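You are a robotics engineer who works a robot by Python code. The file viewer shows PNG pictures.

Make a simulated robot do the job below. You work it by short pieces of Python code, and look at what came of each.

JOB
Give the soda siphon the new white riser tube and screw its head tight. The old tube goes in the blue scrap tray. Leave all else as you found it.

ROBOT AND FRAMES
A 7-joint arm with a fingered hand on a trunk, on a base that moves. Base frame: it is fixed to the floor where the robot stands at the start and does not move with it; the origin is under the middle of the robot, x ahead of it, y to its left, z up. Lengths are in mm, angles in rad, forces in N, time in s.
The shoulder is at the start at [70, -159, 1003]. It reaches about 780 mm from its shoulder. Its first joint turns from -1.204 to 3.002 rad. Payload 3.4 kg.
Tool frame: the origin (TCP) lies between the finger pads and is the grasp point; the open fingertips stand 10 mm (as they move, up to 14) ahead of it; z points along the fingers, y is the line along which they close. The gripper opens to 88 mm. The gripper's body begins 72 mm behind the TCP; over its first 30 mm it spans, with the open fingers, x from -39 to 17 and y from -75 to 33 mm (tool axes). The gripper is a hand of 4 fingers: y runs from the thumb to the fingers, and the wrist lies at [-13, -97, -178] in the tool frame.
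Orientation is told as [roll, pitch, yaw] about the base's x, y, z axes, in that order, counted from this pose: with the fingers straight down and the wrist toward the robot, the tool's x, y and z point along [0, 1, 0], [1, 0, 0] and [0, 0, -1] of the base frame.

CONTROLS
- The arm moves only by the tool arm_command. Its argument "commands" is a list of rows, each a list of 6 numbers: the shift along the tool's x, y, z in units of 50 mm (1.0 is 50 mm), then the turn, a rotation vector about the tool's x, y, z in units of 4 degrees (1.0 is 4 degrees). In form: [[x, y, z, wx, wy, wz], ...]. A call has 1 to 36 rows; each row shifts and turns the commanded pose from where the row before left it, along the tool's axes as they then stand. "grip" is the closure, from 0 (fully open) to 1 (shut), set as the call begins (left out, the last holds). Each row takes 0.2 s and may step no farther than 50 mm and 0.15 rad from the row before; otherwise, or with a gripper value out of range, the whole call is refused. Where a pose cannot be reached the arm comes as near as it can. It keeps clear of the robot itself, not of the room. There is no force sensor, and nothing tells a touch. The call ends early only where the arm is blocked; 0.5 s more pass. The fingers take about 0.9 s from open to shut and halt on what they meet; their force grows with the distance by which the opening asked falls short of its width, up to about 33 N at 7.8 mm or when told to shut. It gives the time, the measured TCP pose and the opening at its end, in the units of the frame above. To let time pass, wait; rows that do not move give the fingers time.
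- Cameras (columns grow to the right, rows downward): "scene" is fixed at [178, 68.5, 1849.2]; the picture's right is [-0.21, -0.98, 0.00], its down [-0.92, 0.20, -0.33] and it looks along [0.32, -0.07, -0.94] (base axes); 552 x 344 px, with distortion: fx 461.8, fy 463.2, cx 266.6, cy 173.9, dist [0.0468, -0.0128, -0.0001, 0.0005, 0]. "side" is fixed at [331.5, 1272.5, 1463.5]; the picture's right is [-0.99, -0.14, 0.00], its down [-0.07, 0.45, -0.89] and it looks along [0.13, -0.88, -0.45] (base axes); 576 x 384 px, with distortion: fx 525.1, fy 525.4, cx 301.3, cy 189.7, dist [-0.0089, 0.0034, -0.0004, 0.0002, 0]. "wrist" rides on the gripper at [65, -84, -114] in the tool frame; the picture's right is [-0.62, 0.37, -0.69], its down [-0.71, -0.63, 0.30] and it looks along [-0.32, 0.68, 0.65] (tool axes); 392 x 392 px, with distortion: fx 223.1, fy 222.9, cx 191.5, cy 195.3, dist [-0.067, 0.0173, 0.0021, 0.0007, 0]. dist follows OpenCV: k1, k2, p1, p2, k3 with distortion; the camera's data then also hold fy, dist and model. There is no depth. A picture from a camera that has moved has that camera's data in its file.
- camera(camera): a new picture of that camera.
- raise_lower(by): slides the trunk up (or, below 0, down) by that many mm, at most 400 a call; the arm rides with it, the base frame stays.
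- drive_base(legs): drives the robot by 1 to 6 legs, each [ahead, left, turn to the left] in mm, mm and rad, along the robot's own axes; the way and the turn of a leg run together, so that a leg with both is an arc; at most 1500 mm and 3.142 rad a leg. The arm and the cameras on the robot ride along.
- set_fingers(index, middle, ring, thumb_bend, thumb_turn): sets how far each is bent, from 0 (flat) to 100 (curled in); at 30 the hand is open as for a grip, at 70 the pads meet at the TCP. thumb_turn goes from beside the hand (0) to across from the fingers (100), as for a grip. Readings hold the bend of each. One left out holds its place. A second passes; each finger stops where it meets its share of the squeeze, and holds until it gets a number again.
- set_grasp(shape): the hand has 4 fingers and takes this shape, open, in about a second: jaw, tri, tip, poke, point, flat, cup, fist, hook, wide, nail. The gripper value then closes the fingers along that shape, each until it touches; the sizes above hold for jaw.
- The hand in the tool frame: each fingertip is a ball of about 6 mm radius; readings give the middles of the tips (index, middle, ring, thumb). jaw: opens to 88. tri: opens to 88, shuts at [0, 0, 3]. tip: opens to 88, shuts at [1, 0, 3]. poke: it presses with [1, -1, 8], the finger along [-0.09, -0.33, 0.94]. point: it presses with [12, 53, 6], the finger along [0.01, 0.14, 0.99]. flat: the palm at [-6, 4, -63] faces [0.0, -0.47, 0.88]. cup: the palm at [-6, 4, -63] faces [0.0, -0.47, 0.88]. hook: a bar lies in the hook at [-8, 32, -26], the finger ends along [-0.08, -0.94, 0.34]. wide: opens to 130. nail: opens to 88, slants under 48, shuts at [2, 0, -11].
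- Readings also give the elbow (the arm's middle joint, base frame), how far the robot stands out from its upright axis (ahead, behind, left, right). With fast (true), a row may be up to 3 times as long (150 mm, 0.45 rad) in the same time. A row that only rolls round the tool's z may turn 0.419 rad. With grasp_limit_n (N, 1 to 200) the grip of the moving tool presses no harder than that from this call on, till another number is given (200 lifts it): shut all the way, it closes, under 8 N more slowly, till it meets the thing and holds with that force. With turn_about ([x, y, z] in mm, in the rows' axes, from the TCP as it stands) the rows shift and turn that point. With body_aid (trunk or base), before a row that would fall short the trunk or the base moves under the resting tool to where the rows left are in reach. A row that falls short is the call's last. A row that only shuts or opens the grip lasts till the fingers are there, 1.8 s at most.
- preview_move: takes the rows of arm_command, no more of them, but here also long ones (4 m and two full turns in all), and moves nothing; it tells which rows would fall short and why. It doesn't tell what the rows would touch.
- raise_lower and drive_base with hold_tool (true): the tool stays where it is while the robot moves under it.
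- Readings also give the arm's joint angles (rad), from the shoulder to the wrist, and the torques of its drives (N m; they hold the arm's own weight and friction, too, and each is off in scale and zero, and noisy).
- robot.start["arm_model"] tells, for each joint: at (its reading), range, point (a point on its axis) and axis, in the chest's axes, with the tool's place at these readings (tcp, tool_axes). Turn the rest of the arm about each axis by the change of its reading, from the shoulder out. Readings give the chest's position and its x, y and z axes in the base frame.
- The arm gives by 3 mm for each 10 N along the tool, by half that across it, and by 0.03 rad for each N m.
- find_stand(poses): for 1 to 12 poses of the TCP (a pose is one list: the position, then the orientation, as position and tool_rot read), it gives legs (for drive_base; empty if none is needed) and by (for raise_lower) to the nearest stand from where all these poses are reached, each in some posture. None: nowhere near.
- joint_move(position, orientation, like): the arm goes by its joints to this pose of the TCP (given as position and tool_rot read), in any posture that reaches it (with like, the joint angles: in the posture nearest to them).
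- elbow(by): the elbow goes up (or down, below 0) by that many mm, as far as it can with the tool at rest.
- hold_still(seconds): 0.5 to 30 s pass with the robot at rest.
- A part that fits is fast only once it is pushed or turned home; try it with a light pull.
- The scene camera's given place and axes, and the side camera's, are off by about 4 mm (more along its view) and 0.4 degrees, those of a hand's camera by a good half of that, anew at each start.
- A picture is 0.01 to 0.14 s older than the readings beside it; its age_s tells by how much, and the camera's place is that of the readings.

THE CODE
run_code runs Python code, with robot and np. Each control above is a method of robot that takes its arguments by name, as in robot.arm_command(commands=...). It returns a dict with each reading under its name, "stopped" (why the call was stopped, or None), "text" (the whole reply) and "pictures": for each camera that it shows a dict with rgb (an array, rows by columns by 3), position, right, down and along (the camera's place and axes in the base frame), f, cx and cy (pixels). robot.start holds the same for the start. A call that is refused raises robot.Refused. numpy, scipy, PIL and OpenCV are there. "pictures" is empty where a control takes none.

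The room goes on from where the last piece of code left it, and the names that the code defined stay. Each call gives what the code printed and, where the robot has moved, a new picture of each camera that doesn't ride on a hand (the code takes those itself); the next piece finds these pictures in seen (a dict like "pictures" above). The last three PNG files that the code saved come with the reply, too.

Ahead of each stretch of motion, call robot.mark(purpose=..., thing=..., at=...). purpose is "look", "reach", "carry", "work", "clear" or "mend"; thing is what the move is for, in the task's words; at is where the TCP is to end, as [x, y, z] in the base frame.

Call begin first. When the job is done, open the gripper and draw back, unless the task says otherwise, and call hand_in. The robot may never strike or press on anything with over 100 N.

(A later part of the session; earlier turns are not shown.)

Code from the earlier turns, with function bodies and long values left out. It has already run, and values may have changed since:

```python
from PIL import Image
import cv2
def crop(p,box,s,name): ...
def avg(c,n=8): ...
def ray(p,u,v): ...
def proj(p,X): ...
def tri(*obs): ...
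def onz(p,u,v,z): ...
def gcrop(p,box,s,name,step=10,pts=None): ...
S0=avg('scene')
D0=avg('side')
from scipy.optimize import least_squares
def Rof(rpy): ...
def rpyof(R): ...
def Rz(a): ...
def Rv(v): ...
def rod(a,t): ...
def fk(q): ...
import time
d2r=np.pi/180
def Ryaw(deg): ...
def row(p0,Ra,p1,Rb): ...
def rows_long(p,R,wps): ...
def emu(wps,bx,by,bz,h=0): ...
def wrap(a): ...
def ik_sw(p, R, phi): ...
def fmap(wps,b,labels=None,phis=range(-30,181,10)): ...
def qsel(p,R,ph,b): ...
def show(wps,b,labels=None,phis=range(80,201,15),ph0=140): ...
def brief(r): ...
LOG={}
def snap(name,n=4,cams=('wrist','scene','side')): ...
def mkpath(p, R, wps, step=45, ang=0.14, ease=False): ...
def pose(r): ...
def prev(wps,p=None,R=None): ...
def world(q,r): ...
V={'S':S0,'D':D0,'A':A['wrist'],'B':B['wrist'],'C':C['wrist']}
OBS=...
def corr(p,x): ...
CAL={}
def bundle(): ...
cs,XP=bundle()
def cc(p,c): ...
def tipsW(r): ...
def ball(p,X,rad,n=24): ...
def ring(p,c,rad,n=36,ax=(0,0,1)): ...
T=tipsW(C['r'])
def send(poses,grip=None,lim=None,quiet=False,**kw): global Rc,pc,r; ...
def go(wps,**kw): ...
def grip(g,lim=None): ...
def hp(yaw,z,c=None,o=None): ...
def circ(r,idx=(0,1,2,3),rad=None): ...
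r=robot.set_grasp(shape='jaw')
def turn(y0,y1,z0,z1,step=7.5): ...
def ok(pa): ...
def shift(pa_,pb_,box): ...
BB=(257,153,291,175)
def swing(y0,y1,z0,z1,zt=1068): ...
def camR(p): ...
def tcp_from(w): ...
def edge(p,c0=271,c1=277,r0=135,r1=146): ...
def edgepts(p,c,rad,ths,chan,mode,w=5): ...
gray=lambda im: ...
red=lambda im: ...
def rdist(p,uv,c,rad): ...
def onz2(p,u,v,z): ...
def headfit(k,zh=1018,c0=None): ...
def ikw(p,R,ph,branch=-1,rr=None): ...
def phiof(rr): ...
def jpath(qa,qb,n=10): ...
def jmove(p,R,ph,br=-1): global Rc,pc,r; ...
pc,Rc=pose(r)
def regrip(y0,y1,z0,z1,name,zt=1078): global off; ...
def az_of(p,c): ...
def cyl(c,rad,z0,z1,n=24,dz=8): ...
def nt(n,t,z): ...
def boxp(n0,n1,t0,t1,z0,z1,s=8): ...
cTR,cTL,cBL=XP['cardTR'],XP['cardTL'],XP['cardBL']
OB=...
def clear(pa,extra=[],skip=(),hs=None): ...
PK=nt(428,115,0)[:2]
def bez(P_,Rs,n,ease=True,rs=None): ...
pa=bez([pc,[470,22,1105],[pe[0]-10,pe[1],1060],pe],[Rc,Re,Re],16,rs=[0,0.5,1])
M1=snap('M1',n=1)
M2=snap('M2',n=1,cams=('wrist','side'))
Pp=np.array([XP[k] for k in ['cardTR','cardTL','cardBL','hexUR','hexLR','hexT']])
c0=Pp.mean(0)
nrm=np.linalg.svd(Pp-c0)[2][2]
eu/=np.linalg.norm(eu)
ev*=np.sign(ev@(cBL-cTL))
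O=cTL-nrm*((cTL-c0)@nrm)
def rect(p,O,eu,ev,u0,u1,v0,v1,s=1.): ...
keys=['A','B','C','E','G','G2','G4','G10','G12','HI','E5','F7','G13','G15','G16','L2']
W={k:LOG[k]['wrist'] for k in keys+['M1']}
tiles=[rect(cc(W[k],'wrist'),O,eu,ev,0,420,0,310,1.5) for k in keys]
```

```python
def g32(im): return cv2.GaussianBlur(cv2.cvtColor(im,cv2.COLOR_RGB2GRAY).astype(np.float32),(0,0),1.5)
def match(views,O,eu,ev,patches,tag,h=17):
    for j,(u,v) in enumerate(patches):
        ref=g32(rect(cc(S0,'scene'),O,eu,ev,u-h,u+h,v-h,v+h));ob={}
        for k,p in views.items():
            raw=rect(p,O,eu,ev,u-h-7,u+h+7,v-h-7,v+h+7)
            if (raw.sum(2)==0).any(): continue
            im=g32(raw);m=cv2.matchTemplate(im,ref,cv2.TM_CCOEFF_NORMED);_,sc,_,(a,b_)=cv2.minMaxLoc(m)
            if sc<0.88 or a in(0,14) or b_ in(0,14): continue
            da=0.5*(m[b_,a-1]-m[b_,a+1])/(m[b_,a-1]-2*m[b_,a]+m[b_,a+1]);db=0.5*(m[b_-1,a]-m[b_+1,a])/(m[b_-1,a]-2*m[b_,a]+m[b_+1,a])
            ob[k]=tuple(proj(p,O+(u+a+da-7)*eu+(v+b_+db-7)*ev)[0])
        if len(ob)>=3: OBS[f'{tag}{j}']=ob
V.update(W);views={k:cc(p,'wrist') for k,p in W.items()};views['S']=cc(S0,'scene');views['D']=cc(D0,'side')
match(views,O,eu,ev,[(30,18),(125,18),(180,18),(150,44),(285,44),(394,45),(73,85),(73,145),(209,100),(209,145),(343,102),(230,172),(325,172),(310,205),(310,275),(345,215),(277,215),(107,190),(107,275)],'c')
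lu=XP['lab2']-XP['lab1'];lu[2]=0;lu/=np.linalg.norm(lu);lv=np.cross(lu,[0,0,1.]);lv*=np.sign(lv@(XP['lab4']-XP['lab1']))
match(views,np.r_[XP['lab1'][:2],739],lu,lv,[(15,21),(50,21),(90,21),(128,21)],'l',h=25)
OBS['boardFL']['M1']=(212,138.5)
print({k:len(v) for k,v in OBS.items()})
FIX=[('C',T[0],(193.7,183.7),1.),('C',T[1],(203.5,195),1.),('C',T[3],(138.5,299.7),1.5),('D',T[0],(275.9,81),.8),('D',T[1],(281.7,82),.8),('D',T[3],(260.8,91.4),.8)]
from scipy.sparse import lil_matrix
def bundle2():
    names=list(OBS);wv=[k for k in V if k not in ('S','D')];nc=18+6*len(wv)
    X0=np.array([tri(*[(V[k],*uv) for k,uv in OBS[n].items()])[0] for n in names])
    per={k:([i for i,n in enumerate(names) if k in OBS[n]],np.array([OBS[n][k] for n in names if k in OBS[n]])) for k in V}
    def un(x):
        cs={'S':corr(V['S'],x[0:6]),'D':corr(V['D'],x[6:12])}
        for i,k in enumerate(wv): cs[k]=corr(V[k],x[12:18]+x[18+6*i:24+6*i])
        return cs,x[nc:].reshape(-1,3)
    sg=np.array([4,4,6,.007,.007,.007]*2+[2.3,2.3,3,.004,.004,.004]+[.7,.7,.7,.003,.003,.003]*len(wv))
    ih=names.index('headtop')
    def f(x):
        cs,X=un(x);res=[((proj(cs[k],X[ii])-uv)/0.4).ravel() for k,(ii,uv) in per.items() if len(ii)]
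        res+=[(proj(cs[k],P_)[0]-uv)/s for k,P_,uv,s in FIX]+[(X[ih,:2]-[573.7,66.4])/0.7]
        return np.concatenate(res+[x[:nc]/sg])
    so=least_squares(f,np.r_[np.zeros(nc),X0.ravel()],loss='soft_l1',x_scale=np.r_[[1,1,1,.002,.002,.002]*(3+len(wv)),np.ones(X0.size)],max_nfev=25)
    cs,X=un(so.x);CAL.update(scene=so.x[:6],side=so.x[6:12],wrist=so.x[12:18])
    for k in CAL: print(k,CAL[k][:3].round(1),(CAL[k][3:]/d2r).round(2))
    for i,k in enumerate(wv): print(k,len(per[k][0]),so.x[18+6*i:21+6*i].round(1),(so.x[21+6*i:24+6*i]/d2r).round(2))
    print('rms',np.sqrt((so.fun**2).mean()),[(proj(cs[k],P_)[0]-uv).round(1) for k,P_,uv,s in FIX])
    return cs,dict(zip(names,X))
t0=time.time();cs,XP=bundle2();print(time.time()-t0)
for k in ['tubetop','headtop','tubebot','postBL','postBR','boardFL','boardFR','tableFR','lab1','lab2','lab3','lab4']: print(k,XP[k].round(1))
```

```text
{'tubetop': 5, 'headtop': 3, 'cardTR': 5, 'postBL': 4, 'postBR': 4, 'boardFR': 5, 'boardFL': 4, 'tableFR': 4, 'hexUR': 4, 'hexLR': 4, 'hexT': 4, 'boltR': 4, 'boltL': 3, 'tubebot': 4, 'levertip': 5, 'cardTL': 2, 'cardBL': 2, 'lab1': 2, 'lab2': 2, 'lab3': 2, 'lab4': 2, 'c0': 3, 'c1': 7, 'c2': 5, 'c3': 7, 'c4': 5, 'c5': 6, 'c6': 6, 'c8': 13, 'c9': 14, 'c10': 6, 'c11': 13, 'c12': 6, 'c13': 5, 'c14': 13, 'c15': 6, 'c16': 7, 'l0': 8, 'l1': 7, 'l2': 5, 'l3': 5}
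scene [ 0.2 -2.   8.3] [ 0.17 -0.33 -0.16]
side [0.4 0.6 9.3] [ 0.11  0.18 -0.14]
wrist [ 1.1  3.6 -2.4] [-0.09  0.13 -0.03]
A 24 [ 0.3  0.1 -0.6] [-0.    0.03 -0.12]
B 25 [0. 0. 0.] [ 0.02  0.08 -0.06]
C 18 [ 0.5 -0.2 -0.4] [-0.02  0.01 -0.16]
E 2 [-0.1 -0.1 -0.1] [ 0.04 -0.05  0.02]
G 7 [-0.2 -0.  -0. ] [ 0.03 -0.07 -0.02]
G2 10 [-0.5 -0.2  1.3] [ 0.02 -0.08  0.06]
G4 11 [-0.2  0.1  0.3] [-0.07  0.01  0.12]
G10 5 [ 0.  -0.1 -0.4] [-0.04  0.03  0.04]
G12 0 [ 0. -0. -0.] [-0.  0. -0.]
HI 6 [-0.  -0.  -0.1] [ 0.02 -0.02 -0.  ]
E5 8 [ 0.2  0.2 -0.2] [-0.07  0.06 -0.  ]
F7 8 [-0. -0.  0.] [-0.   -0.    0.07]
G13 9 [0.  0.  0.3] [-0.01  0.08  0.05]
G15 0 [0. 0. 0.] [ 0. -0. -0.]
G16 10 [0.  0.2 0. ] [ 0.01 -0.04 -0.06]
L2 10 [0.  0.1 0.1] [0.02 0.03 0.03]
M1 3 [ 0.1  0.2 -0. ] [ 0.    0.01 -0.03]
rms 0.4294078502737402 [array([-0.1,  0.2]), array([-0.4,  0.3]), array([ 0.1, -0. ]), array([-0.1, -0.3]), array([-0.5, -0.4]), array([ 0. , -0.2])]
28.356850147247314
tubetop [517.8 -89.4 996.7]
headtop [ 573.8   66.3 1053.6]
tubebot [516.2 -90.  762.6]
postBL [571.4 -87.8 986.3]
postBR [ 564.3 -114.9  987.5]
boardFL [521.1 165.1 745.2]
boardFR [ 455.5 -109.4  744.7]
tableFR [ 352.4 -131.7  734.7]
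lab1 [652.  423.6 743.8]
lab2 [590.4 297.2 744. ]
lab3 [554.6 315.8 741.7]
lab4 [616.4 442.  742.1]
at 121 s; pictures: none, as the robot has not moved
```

```python
HC=np.array([573.8,66.4])
Sn=cc(avg('scene',4),'scene');Dn=cc(avg('side',4),'side');w=cs['L2']
zt,zb=1017,1006
gcrop(w,(90,220,150,285),14,'a.png',pts=np.vstack([ring(w,(*HC,zt),14.5),ring(w,(*HC,zb),14.5)]))
i1=Image.open('a.png')
gcrop(Dn,(260,118,288,146),30,'b.png',pts=np.vstack([ring(Dn,(*HC,zt),14.5,20),ring(Dn,(*HC,zb),14.5,20)]))
gcrop(Sn,(213,115,243,145),28,'c.png',pts=np.vstack([ring(Sn,(*HC,zt),14.5,20)]))
def Rtilt(yaw,th): return Ryaw(yaw)@Rv(np.array([0,-th*d2r,0]))
print((Rtilt(0,45).T@[0,0,-1]).round(2))
def line(p,R,lab):
    s=''
    for ph in range(80,181,15):
        o=ikw(p,R,ph);s+=('  --- ' if o is None else f'{o[1]:5.2f} ')
    o=ikw(p,R,125);print(f'{lab:>16}',s,o[0].round(2) if o else '')
for th in (40,):
    for yaw in (-26,0,30,60,90):
        for z in (1013,1260): line(np.r_[HC,z],Rtilt(yaw,th),f'{th} {yaw} {z}')
    line(np.array([554,270,760.]),Rtilt(-26,th-90),'tray')
    line(np.array([540,230,1000.]),Rtilt(-26,th-60),'mid')
```

```text
[0.71 0.   0.71]
     40 -26 1013 -0.12  0.01  0.18  0.37  0.54  0.50  0.30  [ 2.03  0.44  0.88  1.98 -2.   -1.64  1.47]
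     40 -26 1260 -0.37 -0.21 -0.03  0.17  0.30  0.15  0.04  [ 2.47  0.5   1.12  1.77 -1.66 -1.84  0.94]
       40 0 1013  0.14  0.29  0.29  0.29  0.29  0.29  0.29  [ 2.14  0.6   0.77  2.23 -2.31 -1.4   1.28]
       40 0 1260 -0.07  0.12  0.32  0.32  0.10 -0.05 -0.15  [ 2.65  0.67  1.02  2.   -1.68 -1.47  0.66]
      40 30 1013  0.14  0.14  0.14  0.14  0.13  0.02 -0.14  [ 2.32  0.83  0.53  2.37 -2.66 -0.93  0.99]
      40 30 1260  0.38  0.38  0.38  0.11 -0.12 -0.28 -0.42  [-0.17  2.33 -2.46  2.13 -1.52 -0.92  0.17]
      40 60 1013  0.17  0.22  0.22  0.05  0.07  0.22  0.22  [ 2.53  0.98  0.26  2.29 -2.81 -0.29  0.62]
      40 60 1260  0.45  0.45  0.02 -0.24 -0.41 -0.55 -0.48  [ 0.03  2.33 -2.8   2.07 -0.74 -0.57 -0.95]
      40 90 1013  0.16  0.47  0.47  0.47 -0.02  0.07  0.22  [ 2.49  1.02  0.26  2.04 -0.1  -0.37 -2.47]
      40 90 1260  0.68  0.38  0.05 -0.08 -0.13 -0.13 -0.10  [ 3.05  0.8   0.27  1.83 -0.05 -0.88 -1.99]
            tray  0.17 -0.06 -0.01  0.19  0.19  0.09 -0.02  [ 1.27  0.34  0.59  1.73  2.59 -1.02 -2.81]
             mid  0.09  0.09  0.09  0.09  0.09  0.03  0.02  [ 2.16  0.54  0.82  2.43 -2.38 -1.04  2.5 ]
at 121 s; pictures: a.png, b.png, c.png
```

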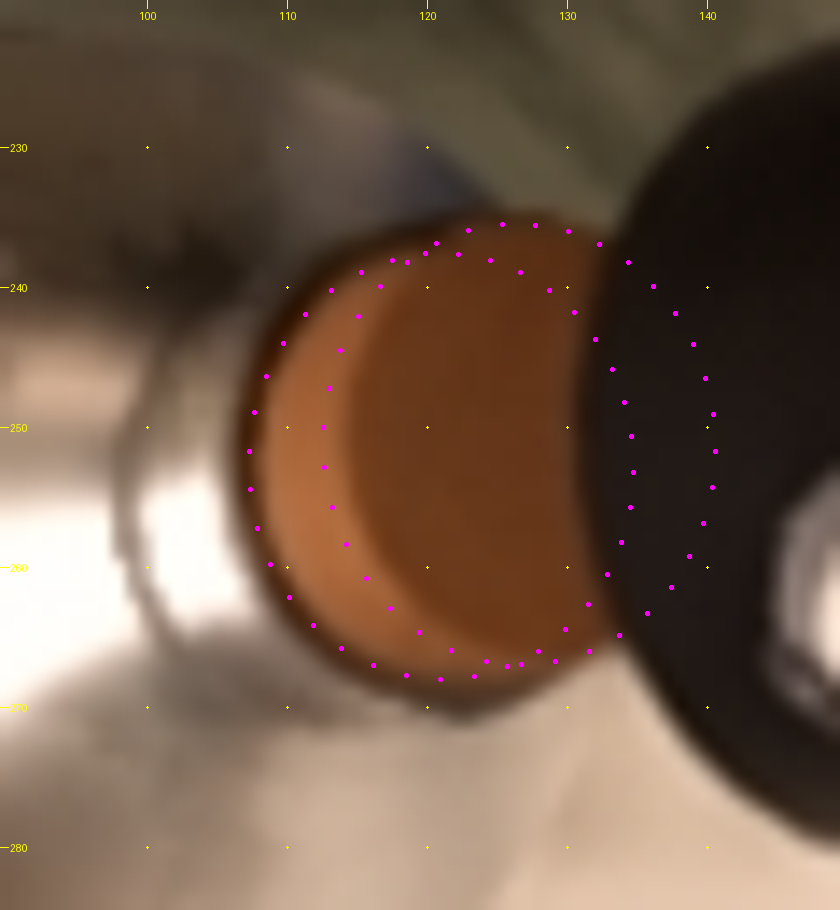

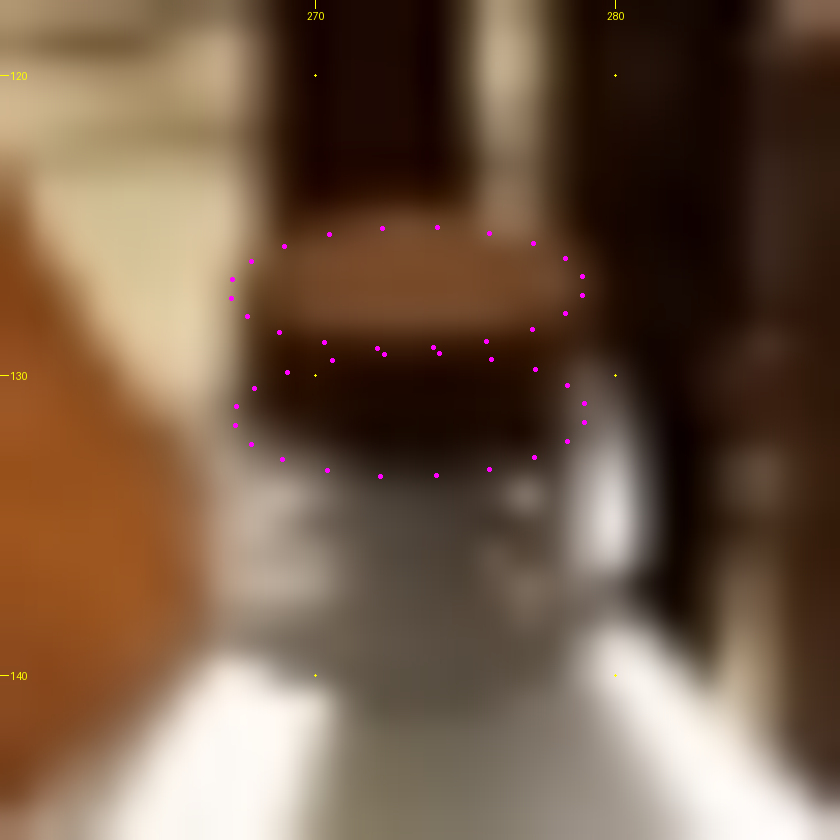

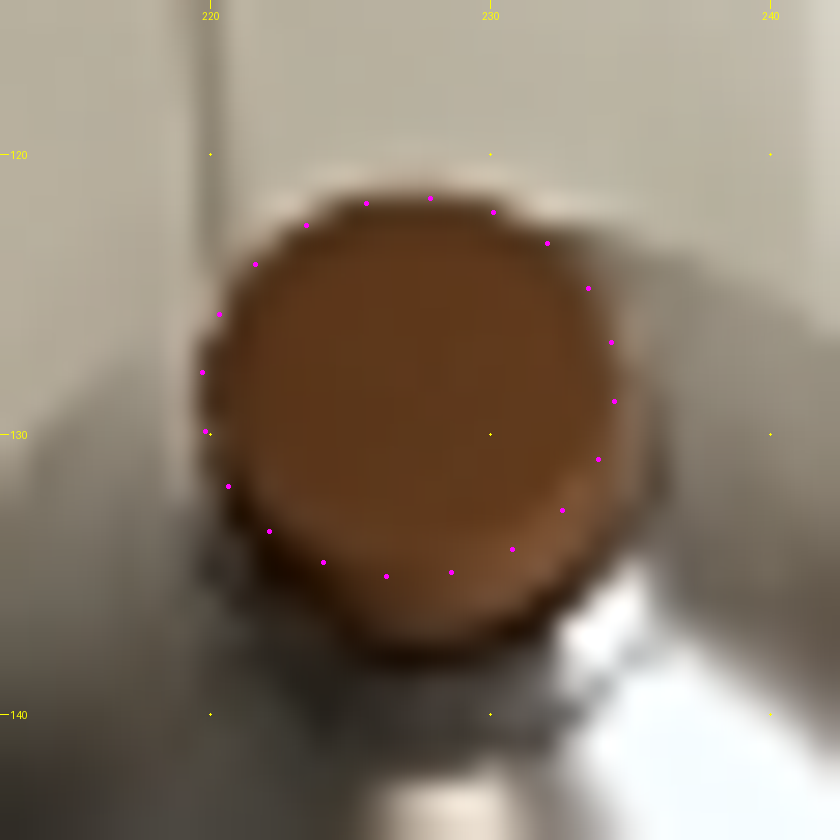

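```python
robot.mark(purpose='clear',thing='siphon head',at=list(hp(58,860,PK)[0]))
send([hp(58,773.5,PK)]*4+[hp(58,z,PK) for z in (782,800,828,860)],grip=0.2)
N1=snap('N1',n=2);N1['r']=r
robot.mark(purpose='reach',thing='old tube',at=[574,66.5,1015])
r=robot.set_grasp(shape='tip');print(r['fingertips'],r['bend'],r['finger_gap'],phiof(r))
N2=snap('N2',n=2);N2['r']=r
crop(N2['wrist'],(0,100,330,380),3,'a.png');crop(N2['side'],(280,120,400,250),8,'b.png')
```

```text
t 123.2 pos [432.8, 19.5, 858.3] rot [0.1, 0.2, 57.7] gap 68.3 dev [-0.9 -0.7 -1.7] [-0.1  0.2 -0.3]
   q [2.073, 1.45, 0.419, 2.019, -1.084, -0.55, -1.197] tq [5.19, -4.17, 4.7, 1.39, 0.26, -0.02, 0.02] chestz 1212.0
[[-0.1, 48.7, 1.7], [-6.9, -3.1, -38.0], [-20.9, -6.4, -43.2], [0.0, -50.0, 1.0]] [31.0, 92.0, 93.0, 35.0, 98.0] 80.6 114.35700166144511
at 128 s; pictures: scene, side, a.png, b.png
```

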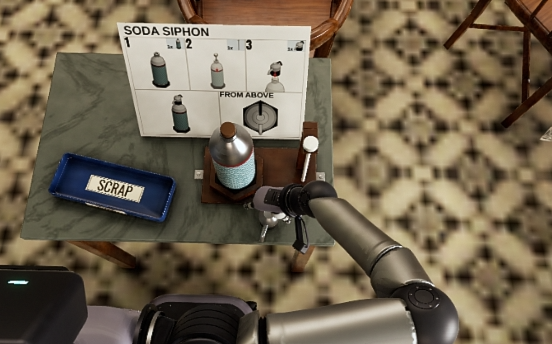

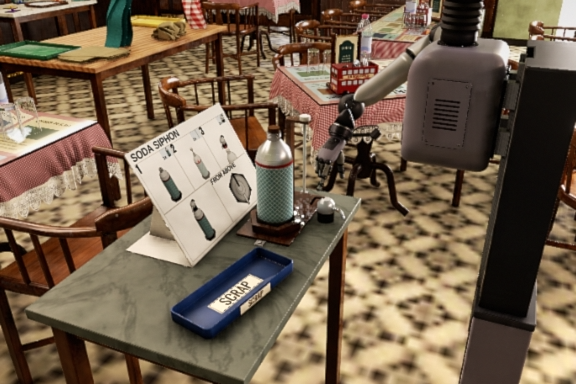

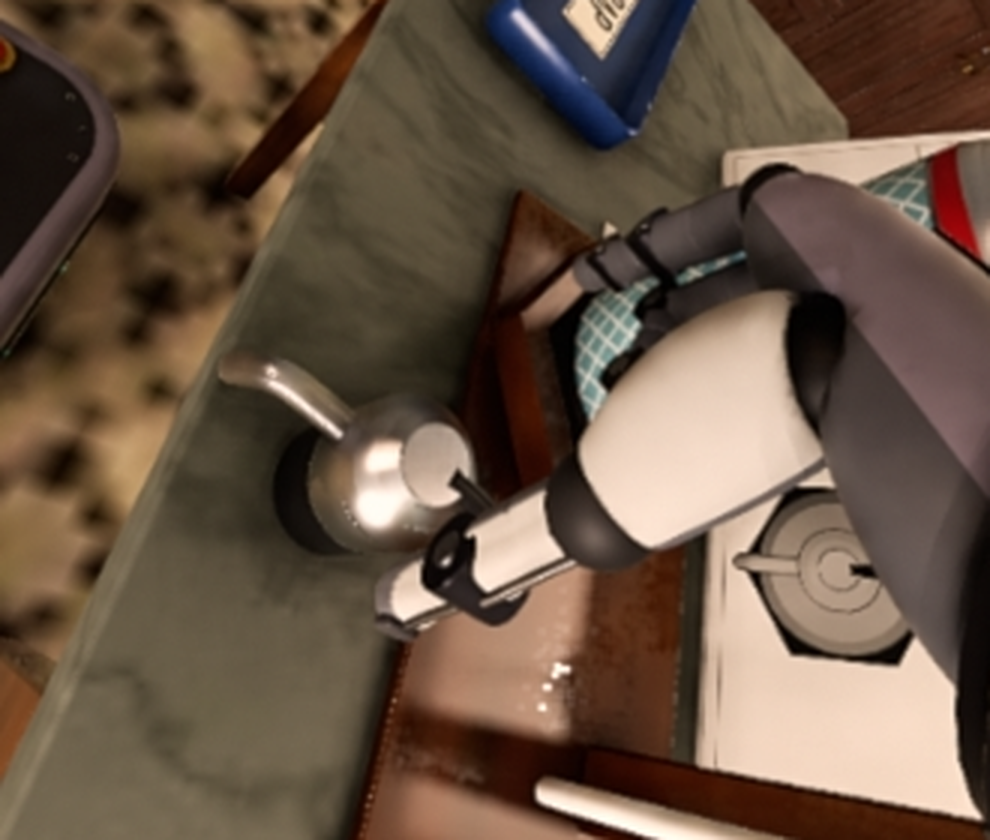

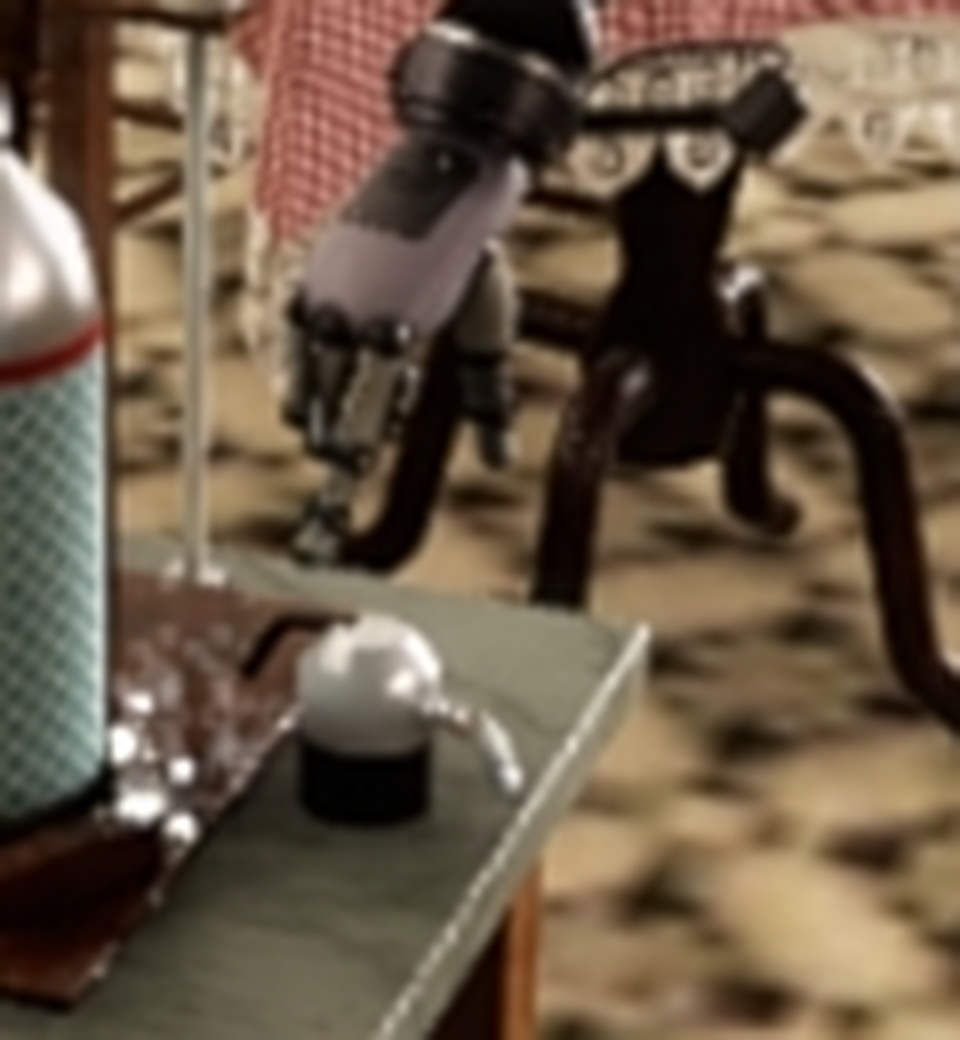

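```python
GP=np.array([0.5,0,3.])
def gp(X,R,g=None): return (np.array(X,float)-R@(GP if g is None else g),R)
OF=np.array([574.1,66.5,1013.])
tr=np.array([tri((cs['S'],*a),(cs['D'],*b_))[0] for a,b_ in [((65.5,152.8),(171,309.5)),((174,178.5),(257,246.5)),((162.5,220.5),(292,260.5)),((48.8,191),(207,329))]]);print(tr)
TC=np.mean([XP[f'lab{i}'] for i in (1,2,3,4)],0);TU=XP['lab1']+XP['lab4']-XP['lab2']-XP['lab3'];TU[2]=0;TU/=np.linalg.norm(TU);print(TC,TU,np.degrees(np.arctan2(TU[1],TU[0])),[(round((t-TC)@TU),round((t-TC)@np.cross([0,0,1],TU))) for t in tr])
for yaw in (30,45,60,75,90):
    Rg=Rtilt(yaw,45)
    wps=[(np.array([445,20,1000.]),Rtilt((58+yaw)/2,15)),gp(OF+[-40,-10,50],Rg),gp(OF+[0,0,35],Rg),gp(OF,Rg)]+[gp(OF+[0,0,z],Rg) for z in (60,120,180,245)]
    print(yaw,end=' ');prev(wps)
    for z in (0,245): line(*gp(OF+[0,0,z],Rg),'')
```

```text
[[711.1 471.8 765.6]
 [588.5 218.3 765.6]
 [493.5 260.9 762.5]
 [620.4 517.8 766.2]]
[603.33813908 369.67428937 742.90074282] [0.43861076 0.89867714 0.        ] 63.98472454407028 [(139, -52), (-143, -53), (-146, 51), (141, 50)]
30 would fall short: row 2 (row 2: joint 4 at its end (1 is at the shoulder); short by 86.0 mm and 0.436 rad; another posture of the arm reaches the last pose; with body_aid the robot looks for a place from which the rows are in reach)
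                  0.07  0.12  0.12  0.12  0.09  0.03 -0.07  [ 2.28  0.8   0.55  2.4  -2.74 -1.05  1.01]
                  0.32  0.32  0.32  0.15 -0.08 -0.25 -0.40  [-0.19  2.32 -2.42  2.19 -1.65 -0.97  0.24]
45 would fall short: row 2 (row 2: joint 4 at its end (1 is at the shoulder); short by 55.0 mm and 0.262 rad; another posture of the arm reaches the last pose; with body_aid the robot looks for a place from which the rows are in reach)
                  0.11  0.11  0.08 -0.05 -0.22 -0.16 -0.00  [ 2.41  0.92  0.38  2.4  -2.91 -0.73  0.88]
                  0.32  0.32  0.22 -0.09 -0.28 -0.42 -0.54  [-0.02  2.31 -2.65  2.19 -1.42 -0.66 -0.16]
60 every row is in reach
                  0.10  0.17  0.17 -0.20  0.09  0.17  0.17  [ 2.53  0.99  0.23  2.34 -3.07 -0.38  0.79]
                  0.37  0.37 -0.02 -0.27 -0.43 -0.56 -0.48  [ 0.08  2.32 -2.84  2.14 -0.88 -0.49 -0.87]
75 every row is in reach
                 -0.06  0.28  0.28  0.28  0.28  0.28  0.28  [ 2.58  1.04  0.16  2.23  2.36 -0.04  1.45]
                  0.47  0.27 -0.12 -0.37 -0.52 -0.50 -0.44  [ 0.07  2.33 -2.93  2.04 -0.27 -0.57 -1.65]
90 every row is in reach
                  0.00  0.43  0.43  0.26  0.03  0.29  0.40  [ 2.53  1.05  0.19  2.09  0.09 -0.32 -2.74]
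                  0.61  0.27 -0.04 -0.15 -0.54 -0.17 -0.13  [ 3.12  0.81  0.2   1.9   0.01 -0.8  -2.09]
at 132 s; pictures: scene, side
```

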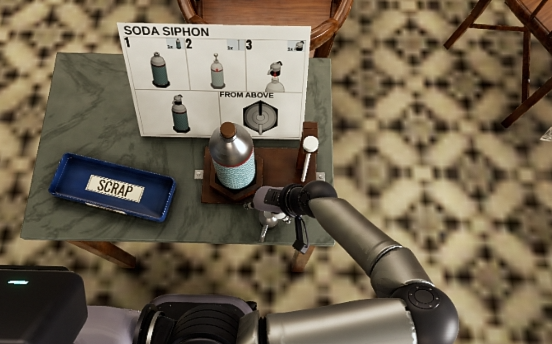

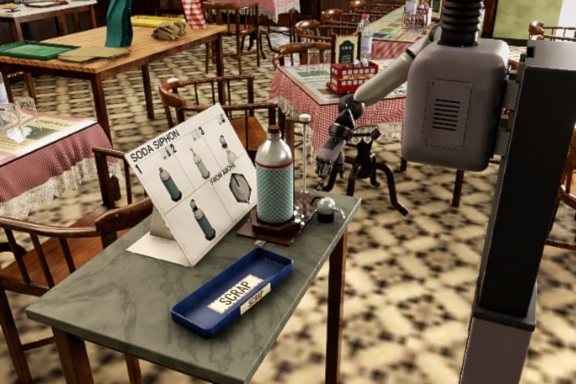

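```python
TD=np.array([np.sqrt(.5),0,np.sqrt(.5)])
tubeS=[(tuple(GP+TD*s),4) for s in range(10,230,12)]
HSt=[((0,-30,0),8),((8,-40,-30),11),((5,-46,-65),22),((0,28,0),8),((3,38,-30),10),((-8,14,-28),8),((-22,12,-28),8),((-24,30,-34),9),((0,22,-62),18),((-24,22,-62),18),((-10,-10,-85),30),((-13,-40,-108),36),((-13,-64,-134),42),((-13,-97,-178),45),((65,-84,-114),22),((35,-75,-125),12)]
OB['tray']=np.array([tr[i]+(tr[(i+1)%4]-tr[i])*a for i in range(4) for a in np.linspace(0,1,60)])
OB['head']=np.vstack([cyl(PK,24,735,805)]+[cyl(PK+np.array([-.85,.53])*s,5,760,795,n=4) for s in (-52,-40,40,58)])
FP=TC-TU*105;FP[2]=775;Rt=Rtilt(-26,-40)
print('tube dir',Rt@TD,'tip',gp(FP,Rt)[0]+Rt@(GP+TD*228))
for ph in range(80,181,15):
    o=ikw(*gp(FP,Rt),ph,1);print(ph,o[0].round(2),round(o[1],2),o[2].round())
for yaw in (60,75,90):
    Rg=Rtilt(yaw,45)
    wps=[(np.array([445,20,1000.]),Rtilt((58+yaw)/2,15)),gp(OF+[-40,-10,50],Rg),gp(OF+[0,0,35],Rg),gp(OF,Rg)]+[gp(OF+[0,0,z],Rg) for z in (60,120,180,245)]
    top=wps[-1];e=gp(FP+[0,0,60],Rt)
    mv=bez([top[0],top[0]+[30,120,0],e[0]+[30,0,200],e[0]],[Rg,Rt],20,ease=False)
    print(yaw,end=' ');prev(wps+mv+[gp(FP,Rt)]);clear(mv,tubeS,hs=HSt)
```

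```text
tube dir [ 0.43670301  0.89537386 -0.08715574] tip [656.85229649 479.45843041 755.12849065]
80 [ 0.81  0.65  1.34  1.85 -0.32  0.85 -0.62] 0.67 [ 239. -306. -168.]
95 [ 1.06  0.57  1.04  1.85 -0.31  0.91 -0.37] 0.67 [ 279. -289. -135.]
110 [ 1.25  0.44  0.8   1.85 -0.29  0.97 -0.13] 0.67 [ 311. -260. -101.]
125 [ 1.39  0.28  0.59  1.85 -0.25  1.03  0.11] 0.67 [ 334. -220.  -71.]
140 [ 1.5   0.09  0.42  1.85 -0.2   1.08  0.33] 0.5 [ 347. -173.  -46.]
155 [ 1.57 -0.11  0.27  1.85 -0.14  1.11  0.56] 0.3 [ 347. -121.  -28.]
170 [ 1.61 -0.32  0.12  1.85 -0.08  1.14  0.79] 0.09 [336. -68. -18.]
max step 25.5 0.1
60 would fall short: row 24, 25, 26, 27, 28, 29 (row 24: joint 5 at its end (1 is at the shoulder); short by 26.0 mm and 0.105 rad; another posture of the arm reaches the last pose; with body_aid the robot looks for a place from which the rows are in reach)
{'bottle': (32, 0, (np.float64(160.30613254815975), np.float64(0.0), np.float64(162.80613254815975))), 'stand': (193, 0, (np.float64(160.30613254815975), np.float64(0.0), np.float64(162.80613254815975))), 'newtube': (191, 0, (np.float64(160.30613254815975), np.float64(0.0), np.float64(162.80613254815975))), 'card': (163, 19, (0, 28, 0)), 'tray': (49, 19, (np.float64(160.30613254815975), np.float64(0.0), np.float64(162.80613254815975))), 'head': (180, 19, (-13, -64, -134)), 'table': (80, 19)}
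max step 25.5 0.108
75 would fall short: row 23, 24, 25, 26, 27, 28, 29 (row 23: joint 5 at its end (1 is at the shoulder); short by 14.0 mm and 0.052 rad; another posture of the arm reaches the last pose; with body_aid the robot looks for a place from which the rows are in reach)
{'bottle': (31, 0, (np.float64(160.30613254815975), np.float64(0.0), np.float64(162.80613254815975))), 'stand': (192, 0, (np.float64(160.30613254815975), np.float64(0.0), np.float64(162.80613254815975))), 'newtube': (190, 0, (np.float64(160.30613254815975), np.float64(0.0), np.float64(162.80613254815975))), 'card': (163, 19, (0, 28, 0)), 'tray': (49, 19, (np.float64(160.30613254815975), np.float64(0.0), np.float64(162.80613254815975))), 'head': (180, 19, (-13, -64, -134)), 'table': (80, 19)}
max step 25.5 0.117
90 every row is in reach
{'bottle': (31, 0, (np.float64(160.30613254815975), np.float64(0.0), np.float64(162.80613254815975))), 'stand': (191, 0, (np.float64(160.30613254815975), np.float64(0.0), np.float64(162.80613254815975))), 'newtube': (189, 0, (np.float64(160.30613254815975), np.float64(0.0), np.float64(162.80613254815975))), 'card': (163, 19, (0, 28, 0)), 'tray': (49, 19, (np.float64(160.30613254815975), np.float64(0.0), np.float64(162.80613254815975))), 'head': (180, 19, (-13, -64, -134)), 'table': (80, 19)}
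at 135 s; pictures: scene, side
```

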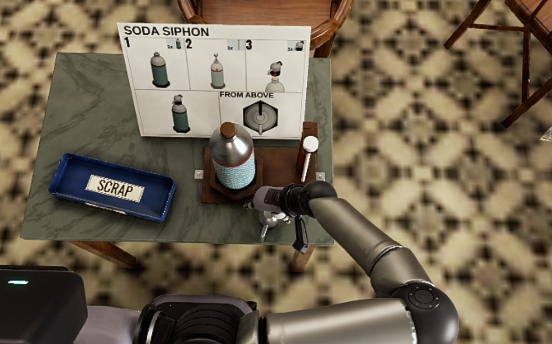

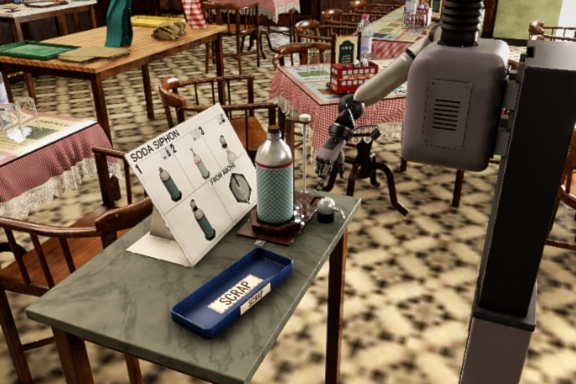

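```python
p_,R_=tcp_from(N2['wrist']);print((p_-pc).round(1))
pc=pc+np.array([-0.7,-0.8,-1.0])
Rg=Rtilt(90,45);pe,_=gp(OF+[0,0,18],Rg)
pa=bez([pc,[435,18,1040],[520,55,1085],pe],[Rc,Rg],13)
clear(pa,hs=HSt)
if ok(pa+[gp(OF,Rg)]+[gp(OF+[0,0,z],Rg) for z in (60,120,180,245)]):
    send(pa,grip=0.36);print(r['fingertips'],phiof(r))
    O1=snap('O1',n=2);O1['r']=r
    w=cc(O1['wrist'],'wrist');d=cc(O1['side'],'side');T1=tipsW(r);print(T1.round(1),(tcp_from(O1['wrist'])[0]-pc).round(1))
    gcrop(w,(110,150,250,310),7,'a.png',pts=np.vstack([ring(w,(*OF[:2],1018.7),14.5),ring(w,(*OF[:2],1006.7),14.5),ball(w,T1[0],6),ball(w,T1[3],6)]))
    gcrop(d,(250,95,320,150),14,'b.png',pts=np.vstack([ball(d,T1[0],6,12),ball(d,T1[3],6,12)]))
```

```text
[-1.4 -3.2 -1.6]
max step 29.3 0.096
{'bottle': (24, 12, (0, 28, 0)), 'stand': (60, 0, (-13, -64, -134)), 'newtube': (64, 0, (-13, -64, -134)), 'card': (222, 12, (0, -30, 0)), 'tray': (234, 0, (0, 28, 0)), 'head': (65, 0, (0, -30, 0)), 'table': (132, 0)}
t 141.6 pos [573.4, 66.4, 1035.8] rot [-44.8, 0.1, 89.6] gap 55.3 dev [ 1.1 -0.1  2.3] [-0.1  0.2 -0.4]
   q [2.224, 1.346, 0.714, 2.108, -0.894, -0.469, -1.848] tq [6.96, -4.71, 5.18, 0.39, 0.15, 0.39, 0.02] chestz 1212.0
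[[-0.3, 34.0, 4.0], [-7.9, -3.4, -38.7], [-21.3, -6.5, -45.9], [0.4, -35.4, 1.7]] 102.79340456646288
[[ 576.7  100.4 1033.1]
 [ 551.7   63.2 1068.8]
 [ 556.1   60.1 1083.4]
 [ 574.    31.  1034.3]] [ 0.6 -1.5  0.8]
at 142 s; pictures: scene, side, a.png, b.png
```

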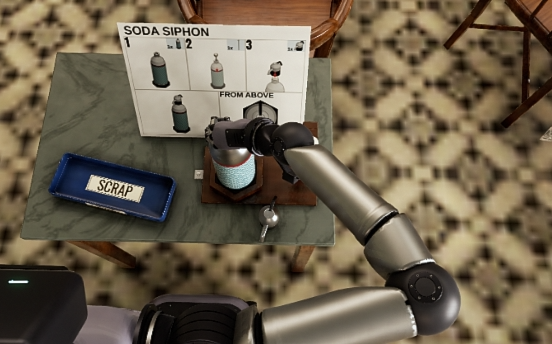

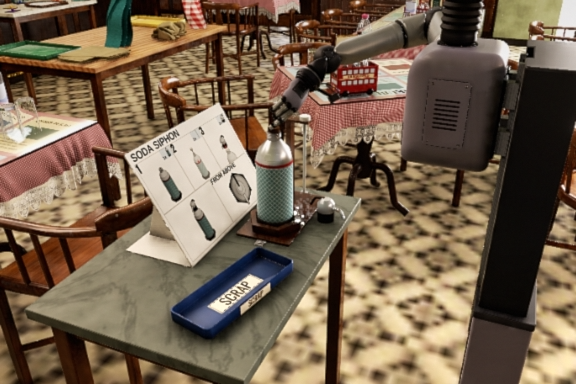

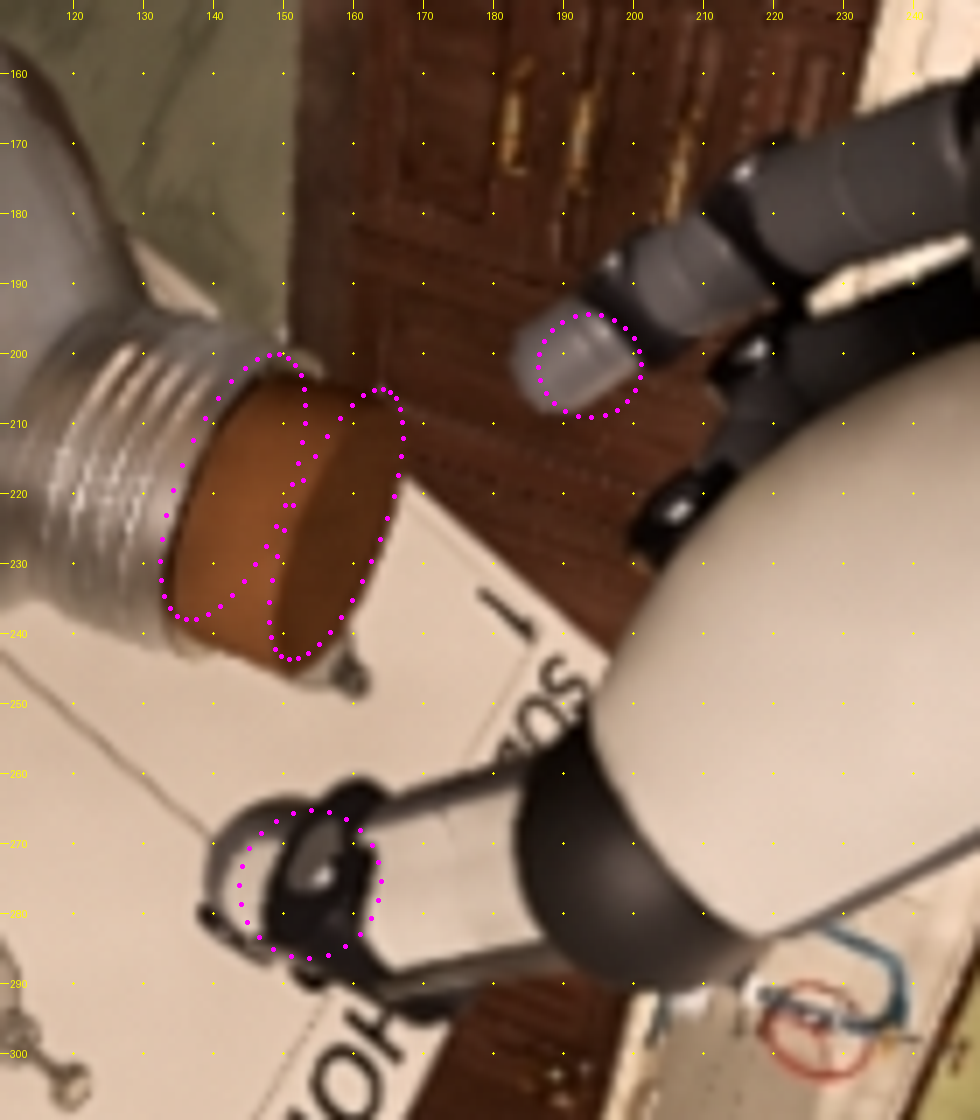

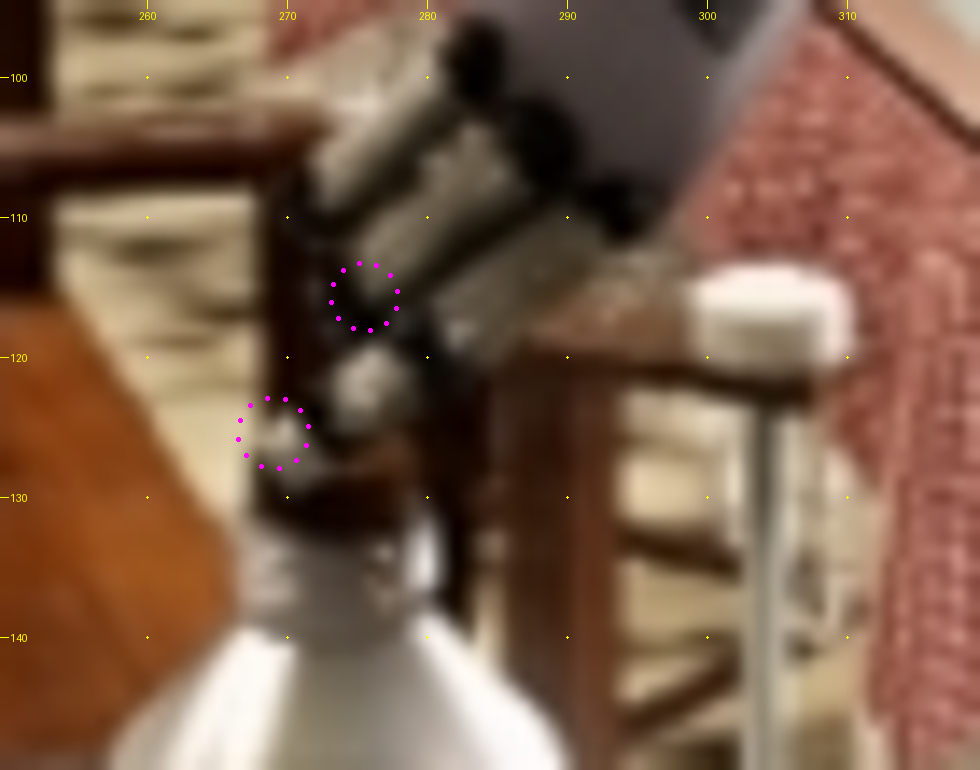

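```python
pc=pc+np.array([0.7,-0.8,0.8])
robot.mark(purpose='reach',thing='old tube',at=list(gp(OF,Rg)[0]))
send([gp(OF+[0,0,8],Rg),gp(OF+[0,0,0.3],Rg)])
O2=snap('O2',n=1,cams=('wrist',));O2['r']=r
p_,R_=tcp_from(O2['wrist']);dv=p_-pc;print(dv.round(1))
if np.abs(dv).max()<2:
    grip(1);print(r['fingertips'],r['bend'],tipsW(r).round(1))
O3=snap('O3',n=2);O3['r']=r
w=cc(O3['wrist'],'wrist');p_,R_=tcp_from(O3['wrist']);T1=np.array(r['fingertips'])@R_.T+p_;print(T1.round(1))
gcrop(w,(110,170,250,310),7,'a.png',pts=np.vstack([ring(w,(*OF[:2],1018.7),14.5),ring(w,(*OF[:2],1006.7),14.5),ball(w,T1[0],6),ball(w,T1[3],6)]))
gcrop(O3['side'],(250,95,320,150),14,'b.png')
```

```text
t 142.4 pos [572.1, 68.1, 1015.8] rot [-44.8, -0.1, 89.6] gap 55.3 dev [-0.2  1.6  0. ] [ 0.1  0.2 -0.4]
   q [2.164, 1.333, 0.71, 2.1, -0.869, -0.422, -1.908] tq [6.27, -4.77, 5.67, 0.35, 0.31, 0.35, -0.05] chestz 1212.0
[ 0.7  0.1 -1.6]
t 144.3 pos [572.2, 68.1, 1016.2] rot [-44.9, 0.1, 89.6] gap 22.2 dev [-0.1  1.6  0.4] [-0.1  0.1 -0.4]
   q [2.164, 1.333, 0.71, 2.1, -0.869, -0.422, -1.908] tq [5.72, -3.72, 4.71, 0.01, 0.16, 0.08, -0.03] chestz 1212.0
[[-0.3, 14.3, 3.9], [-7.2, -3.0, -43.1], [-20.7, -6.4, -48.8], [-0.9, -20.2, 2.3]] [61.0, 95.0, 97.0, 58.0, 100.0] [[ 575.3   82.4 1013.6]
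 [ 546.8   65.3 1051.8]
 [ 552.4   61.9 1065.4]
 [ 574.3   47.9 1015.2]]
[[ 576.2   80.9 1012. ]
 [ 547.9   63.9 1050.2]
 [ 553.4   60.5 1063.8]
 [ 575.2   46.4 1013.6]]
at 144 s; pictures: scene, side, a.png, b.png
```

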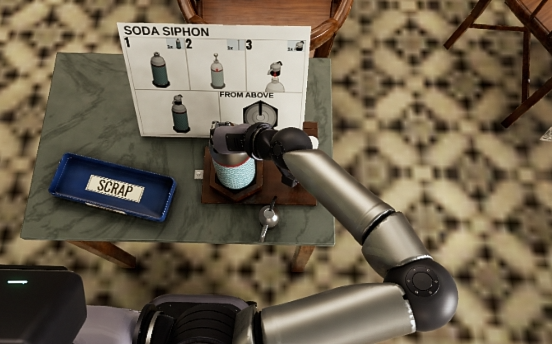

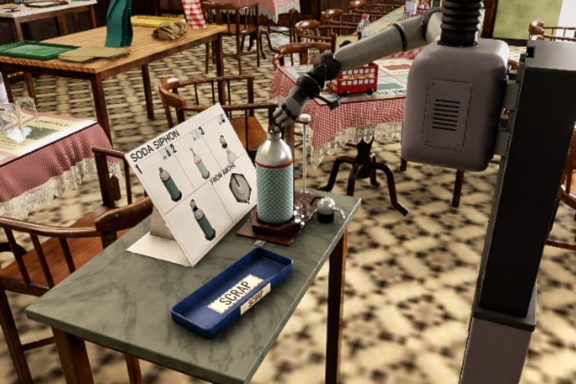

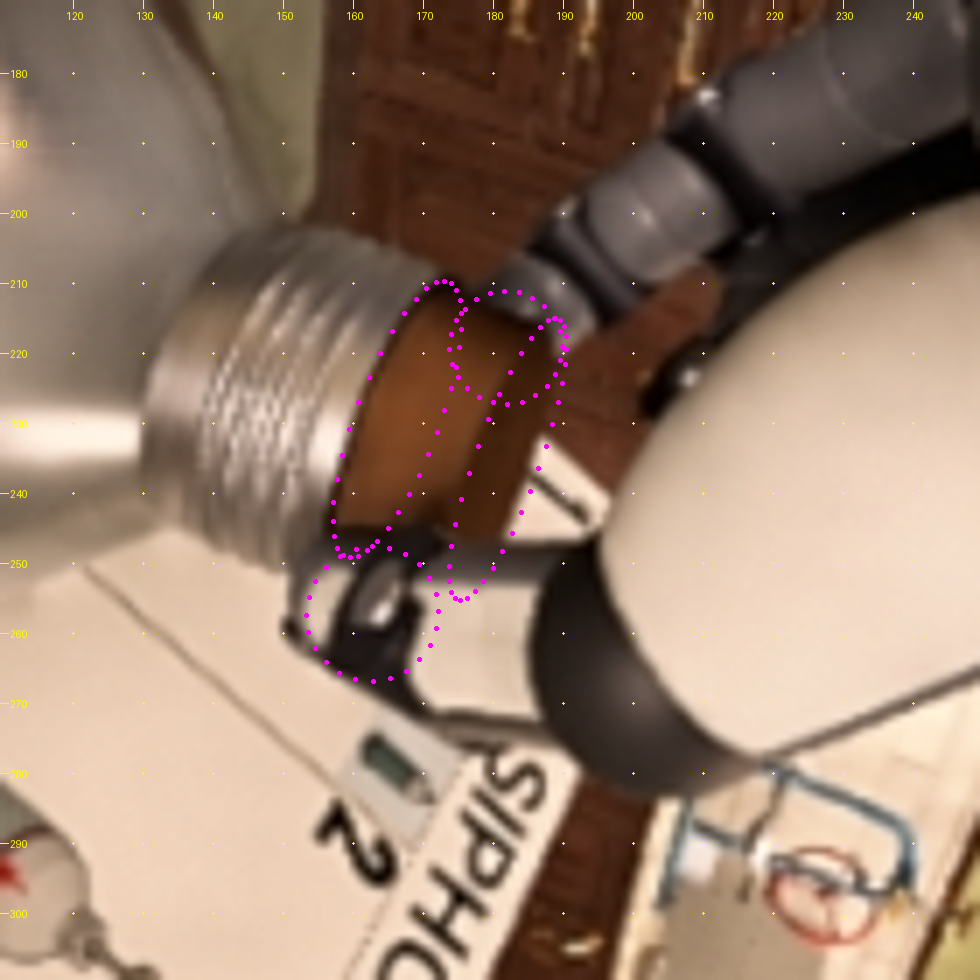

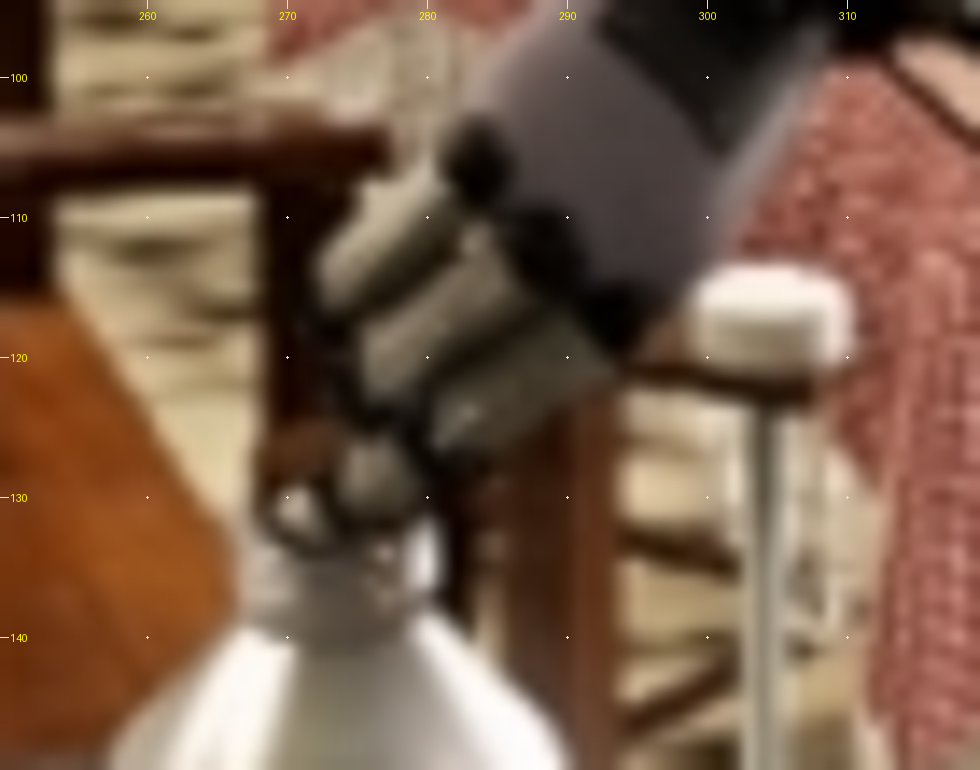

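```python
robot.mark(purpose='carry',thing='old tube',at=list(gp(FP,Rt)[0]))
send([gp(OF+[0,0,z],Rg) for z in (3,7,13,21,30)]);print(r['fingertips'])
O4=snap('O4',n=1);O4['r']=r
print('bottle',shift(D0,O4['side'],BB))
gcrop(O4['wrist'],(60,150,250,310),6,'a.png');gcrop(O4['side'],(250,95,320,150),14,'b.png')
```

```text
t 145.9 pos [572.8, 68.7, 1046.2] rot [-44.9, 0.1, 89.6] gap 23.7 dev [0.5 2.2 0.7] [-0.1  0.1 -0.4]
   q [2.265, 1.351, 0.712, 2.117, -0.906, -0.496, -1.81] tq [7.22, -5.37, 5.89, 0.28, 0.23, 0.3, 0.02] chestz 1212.0
[[-0.4, 16.1, 3.2], [-7.1, -1.8, -50.1], [-20.2, -4.5, -54.9], [1.9, -20.0, 1.7]]
bottle (0.26, -0.15, 0.948)
at 146 s; pictures: scene, side, a.png, b.png
```

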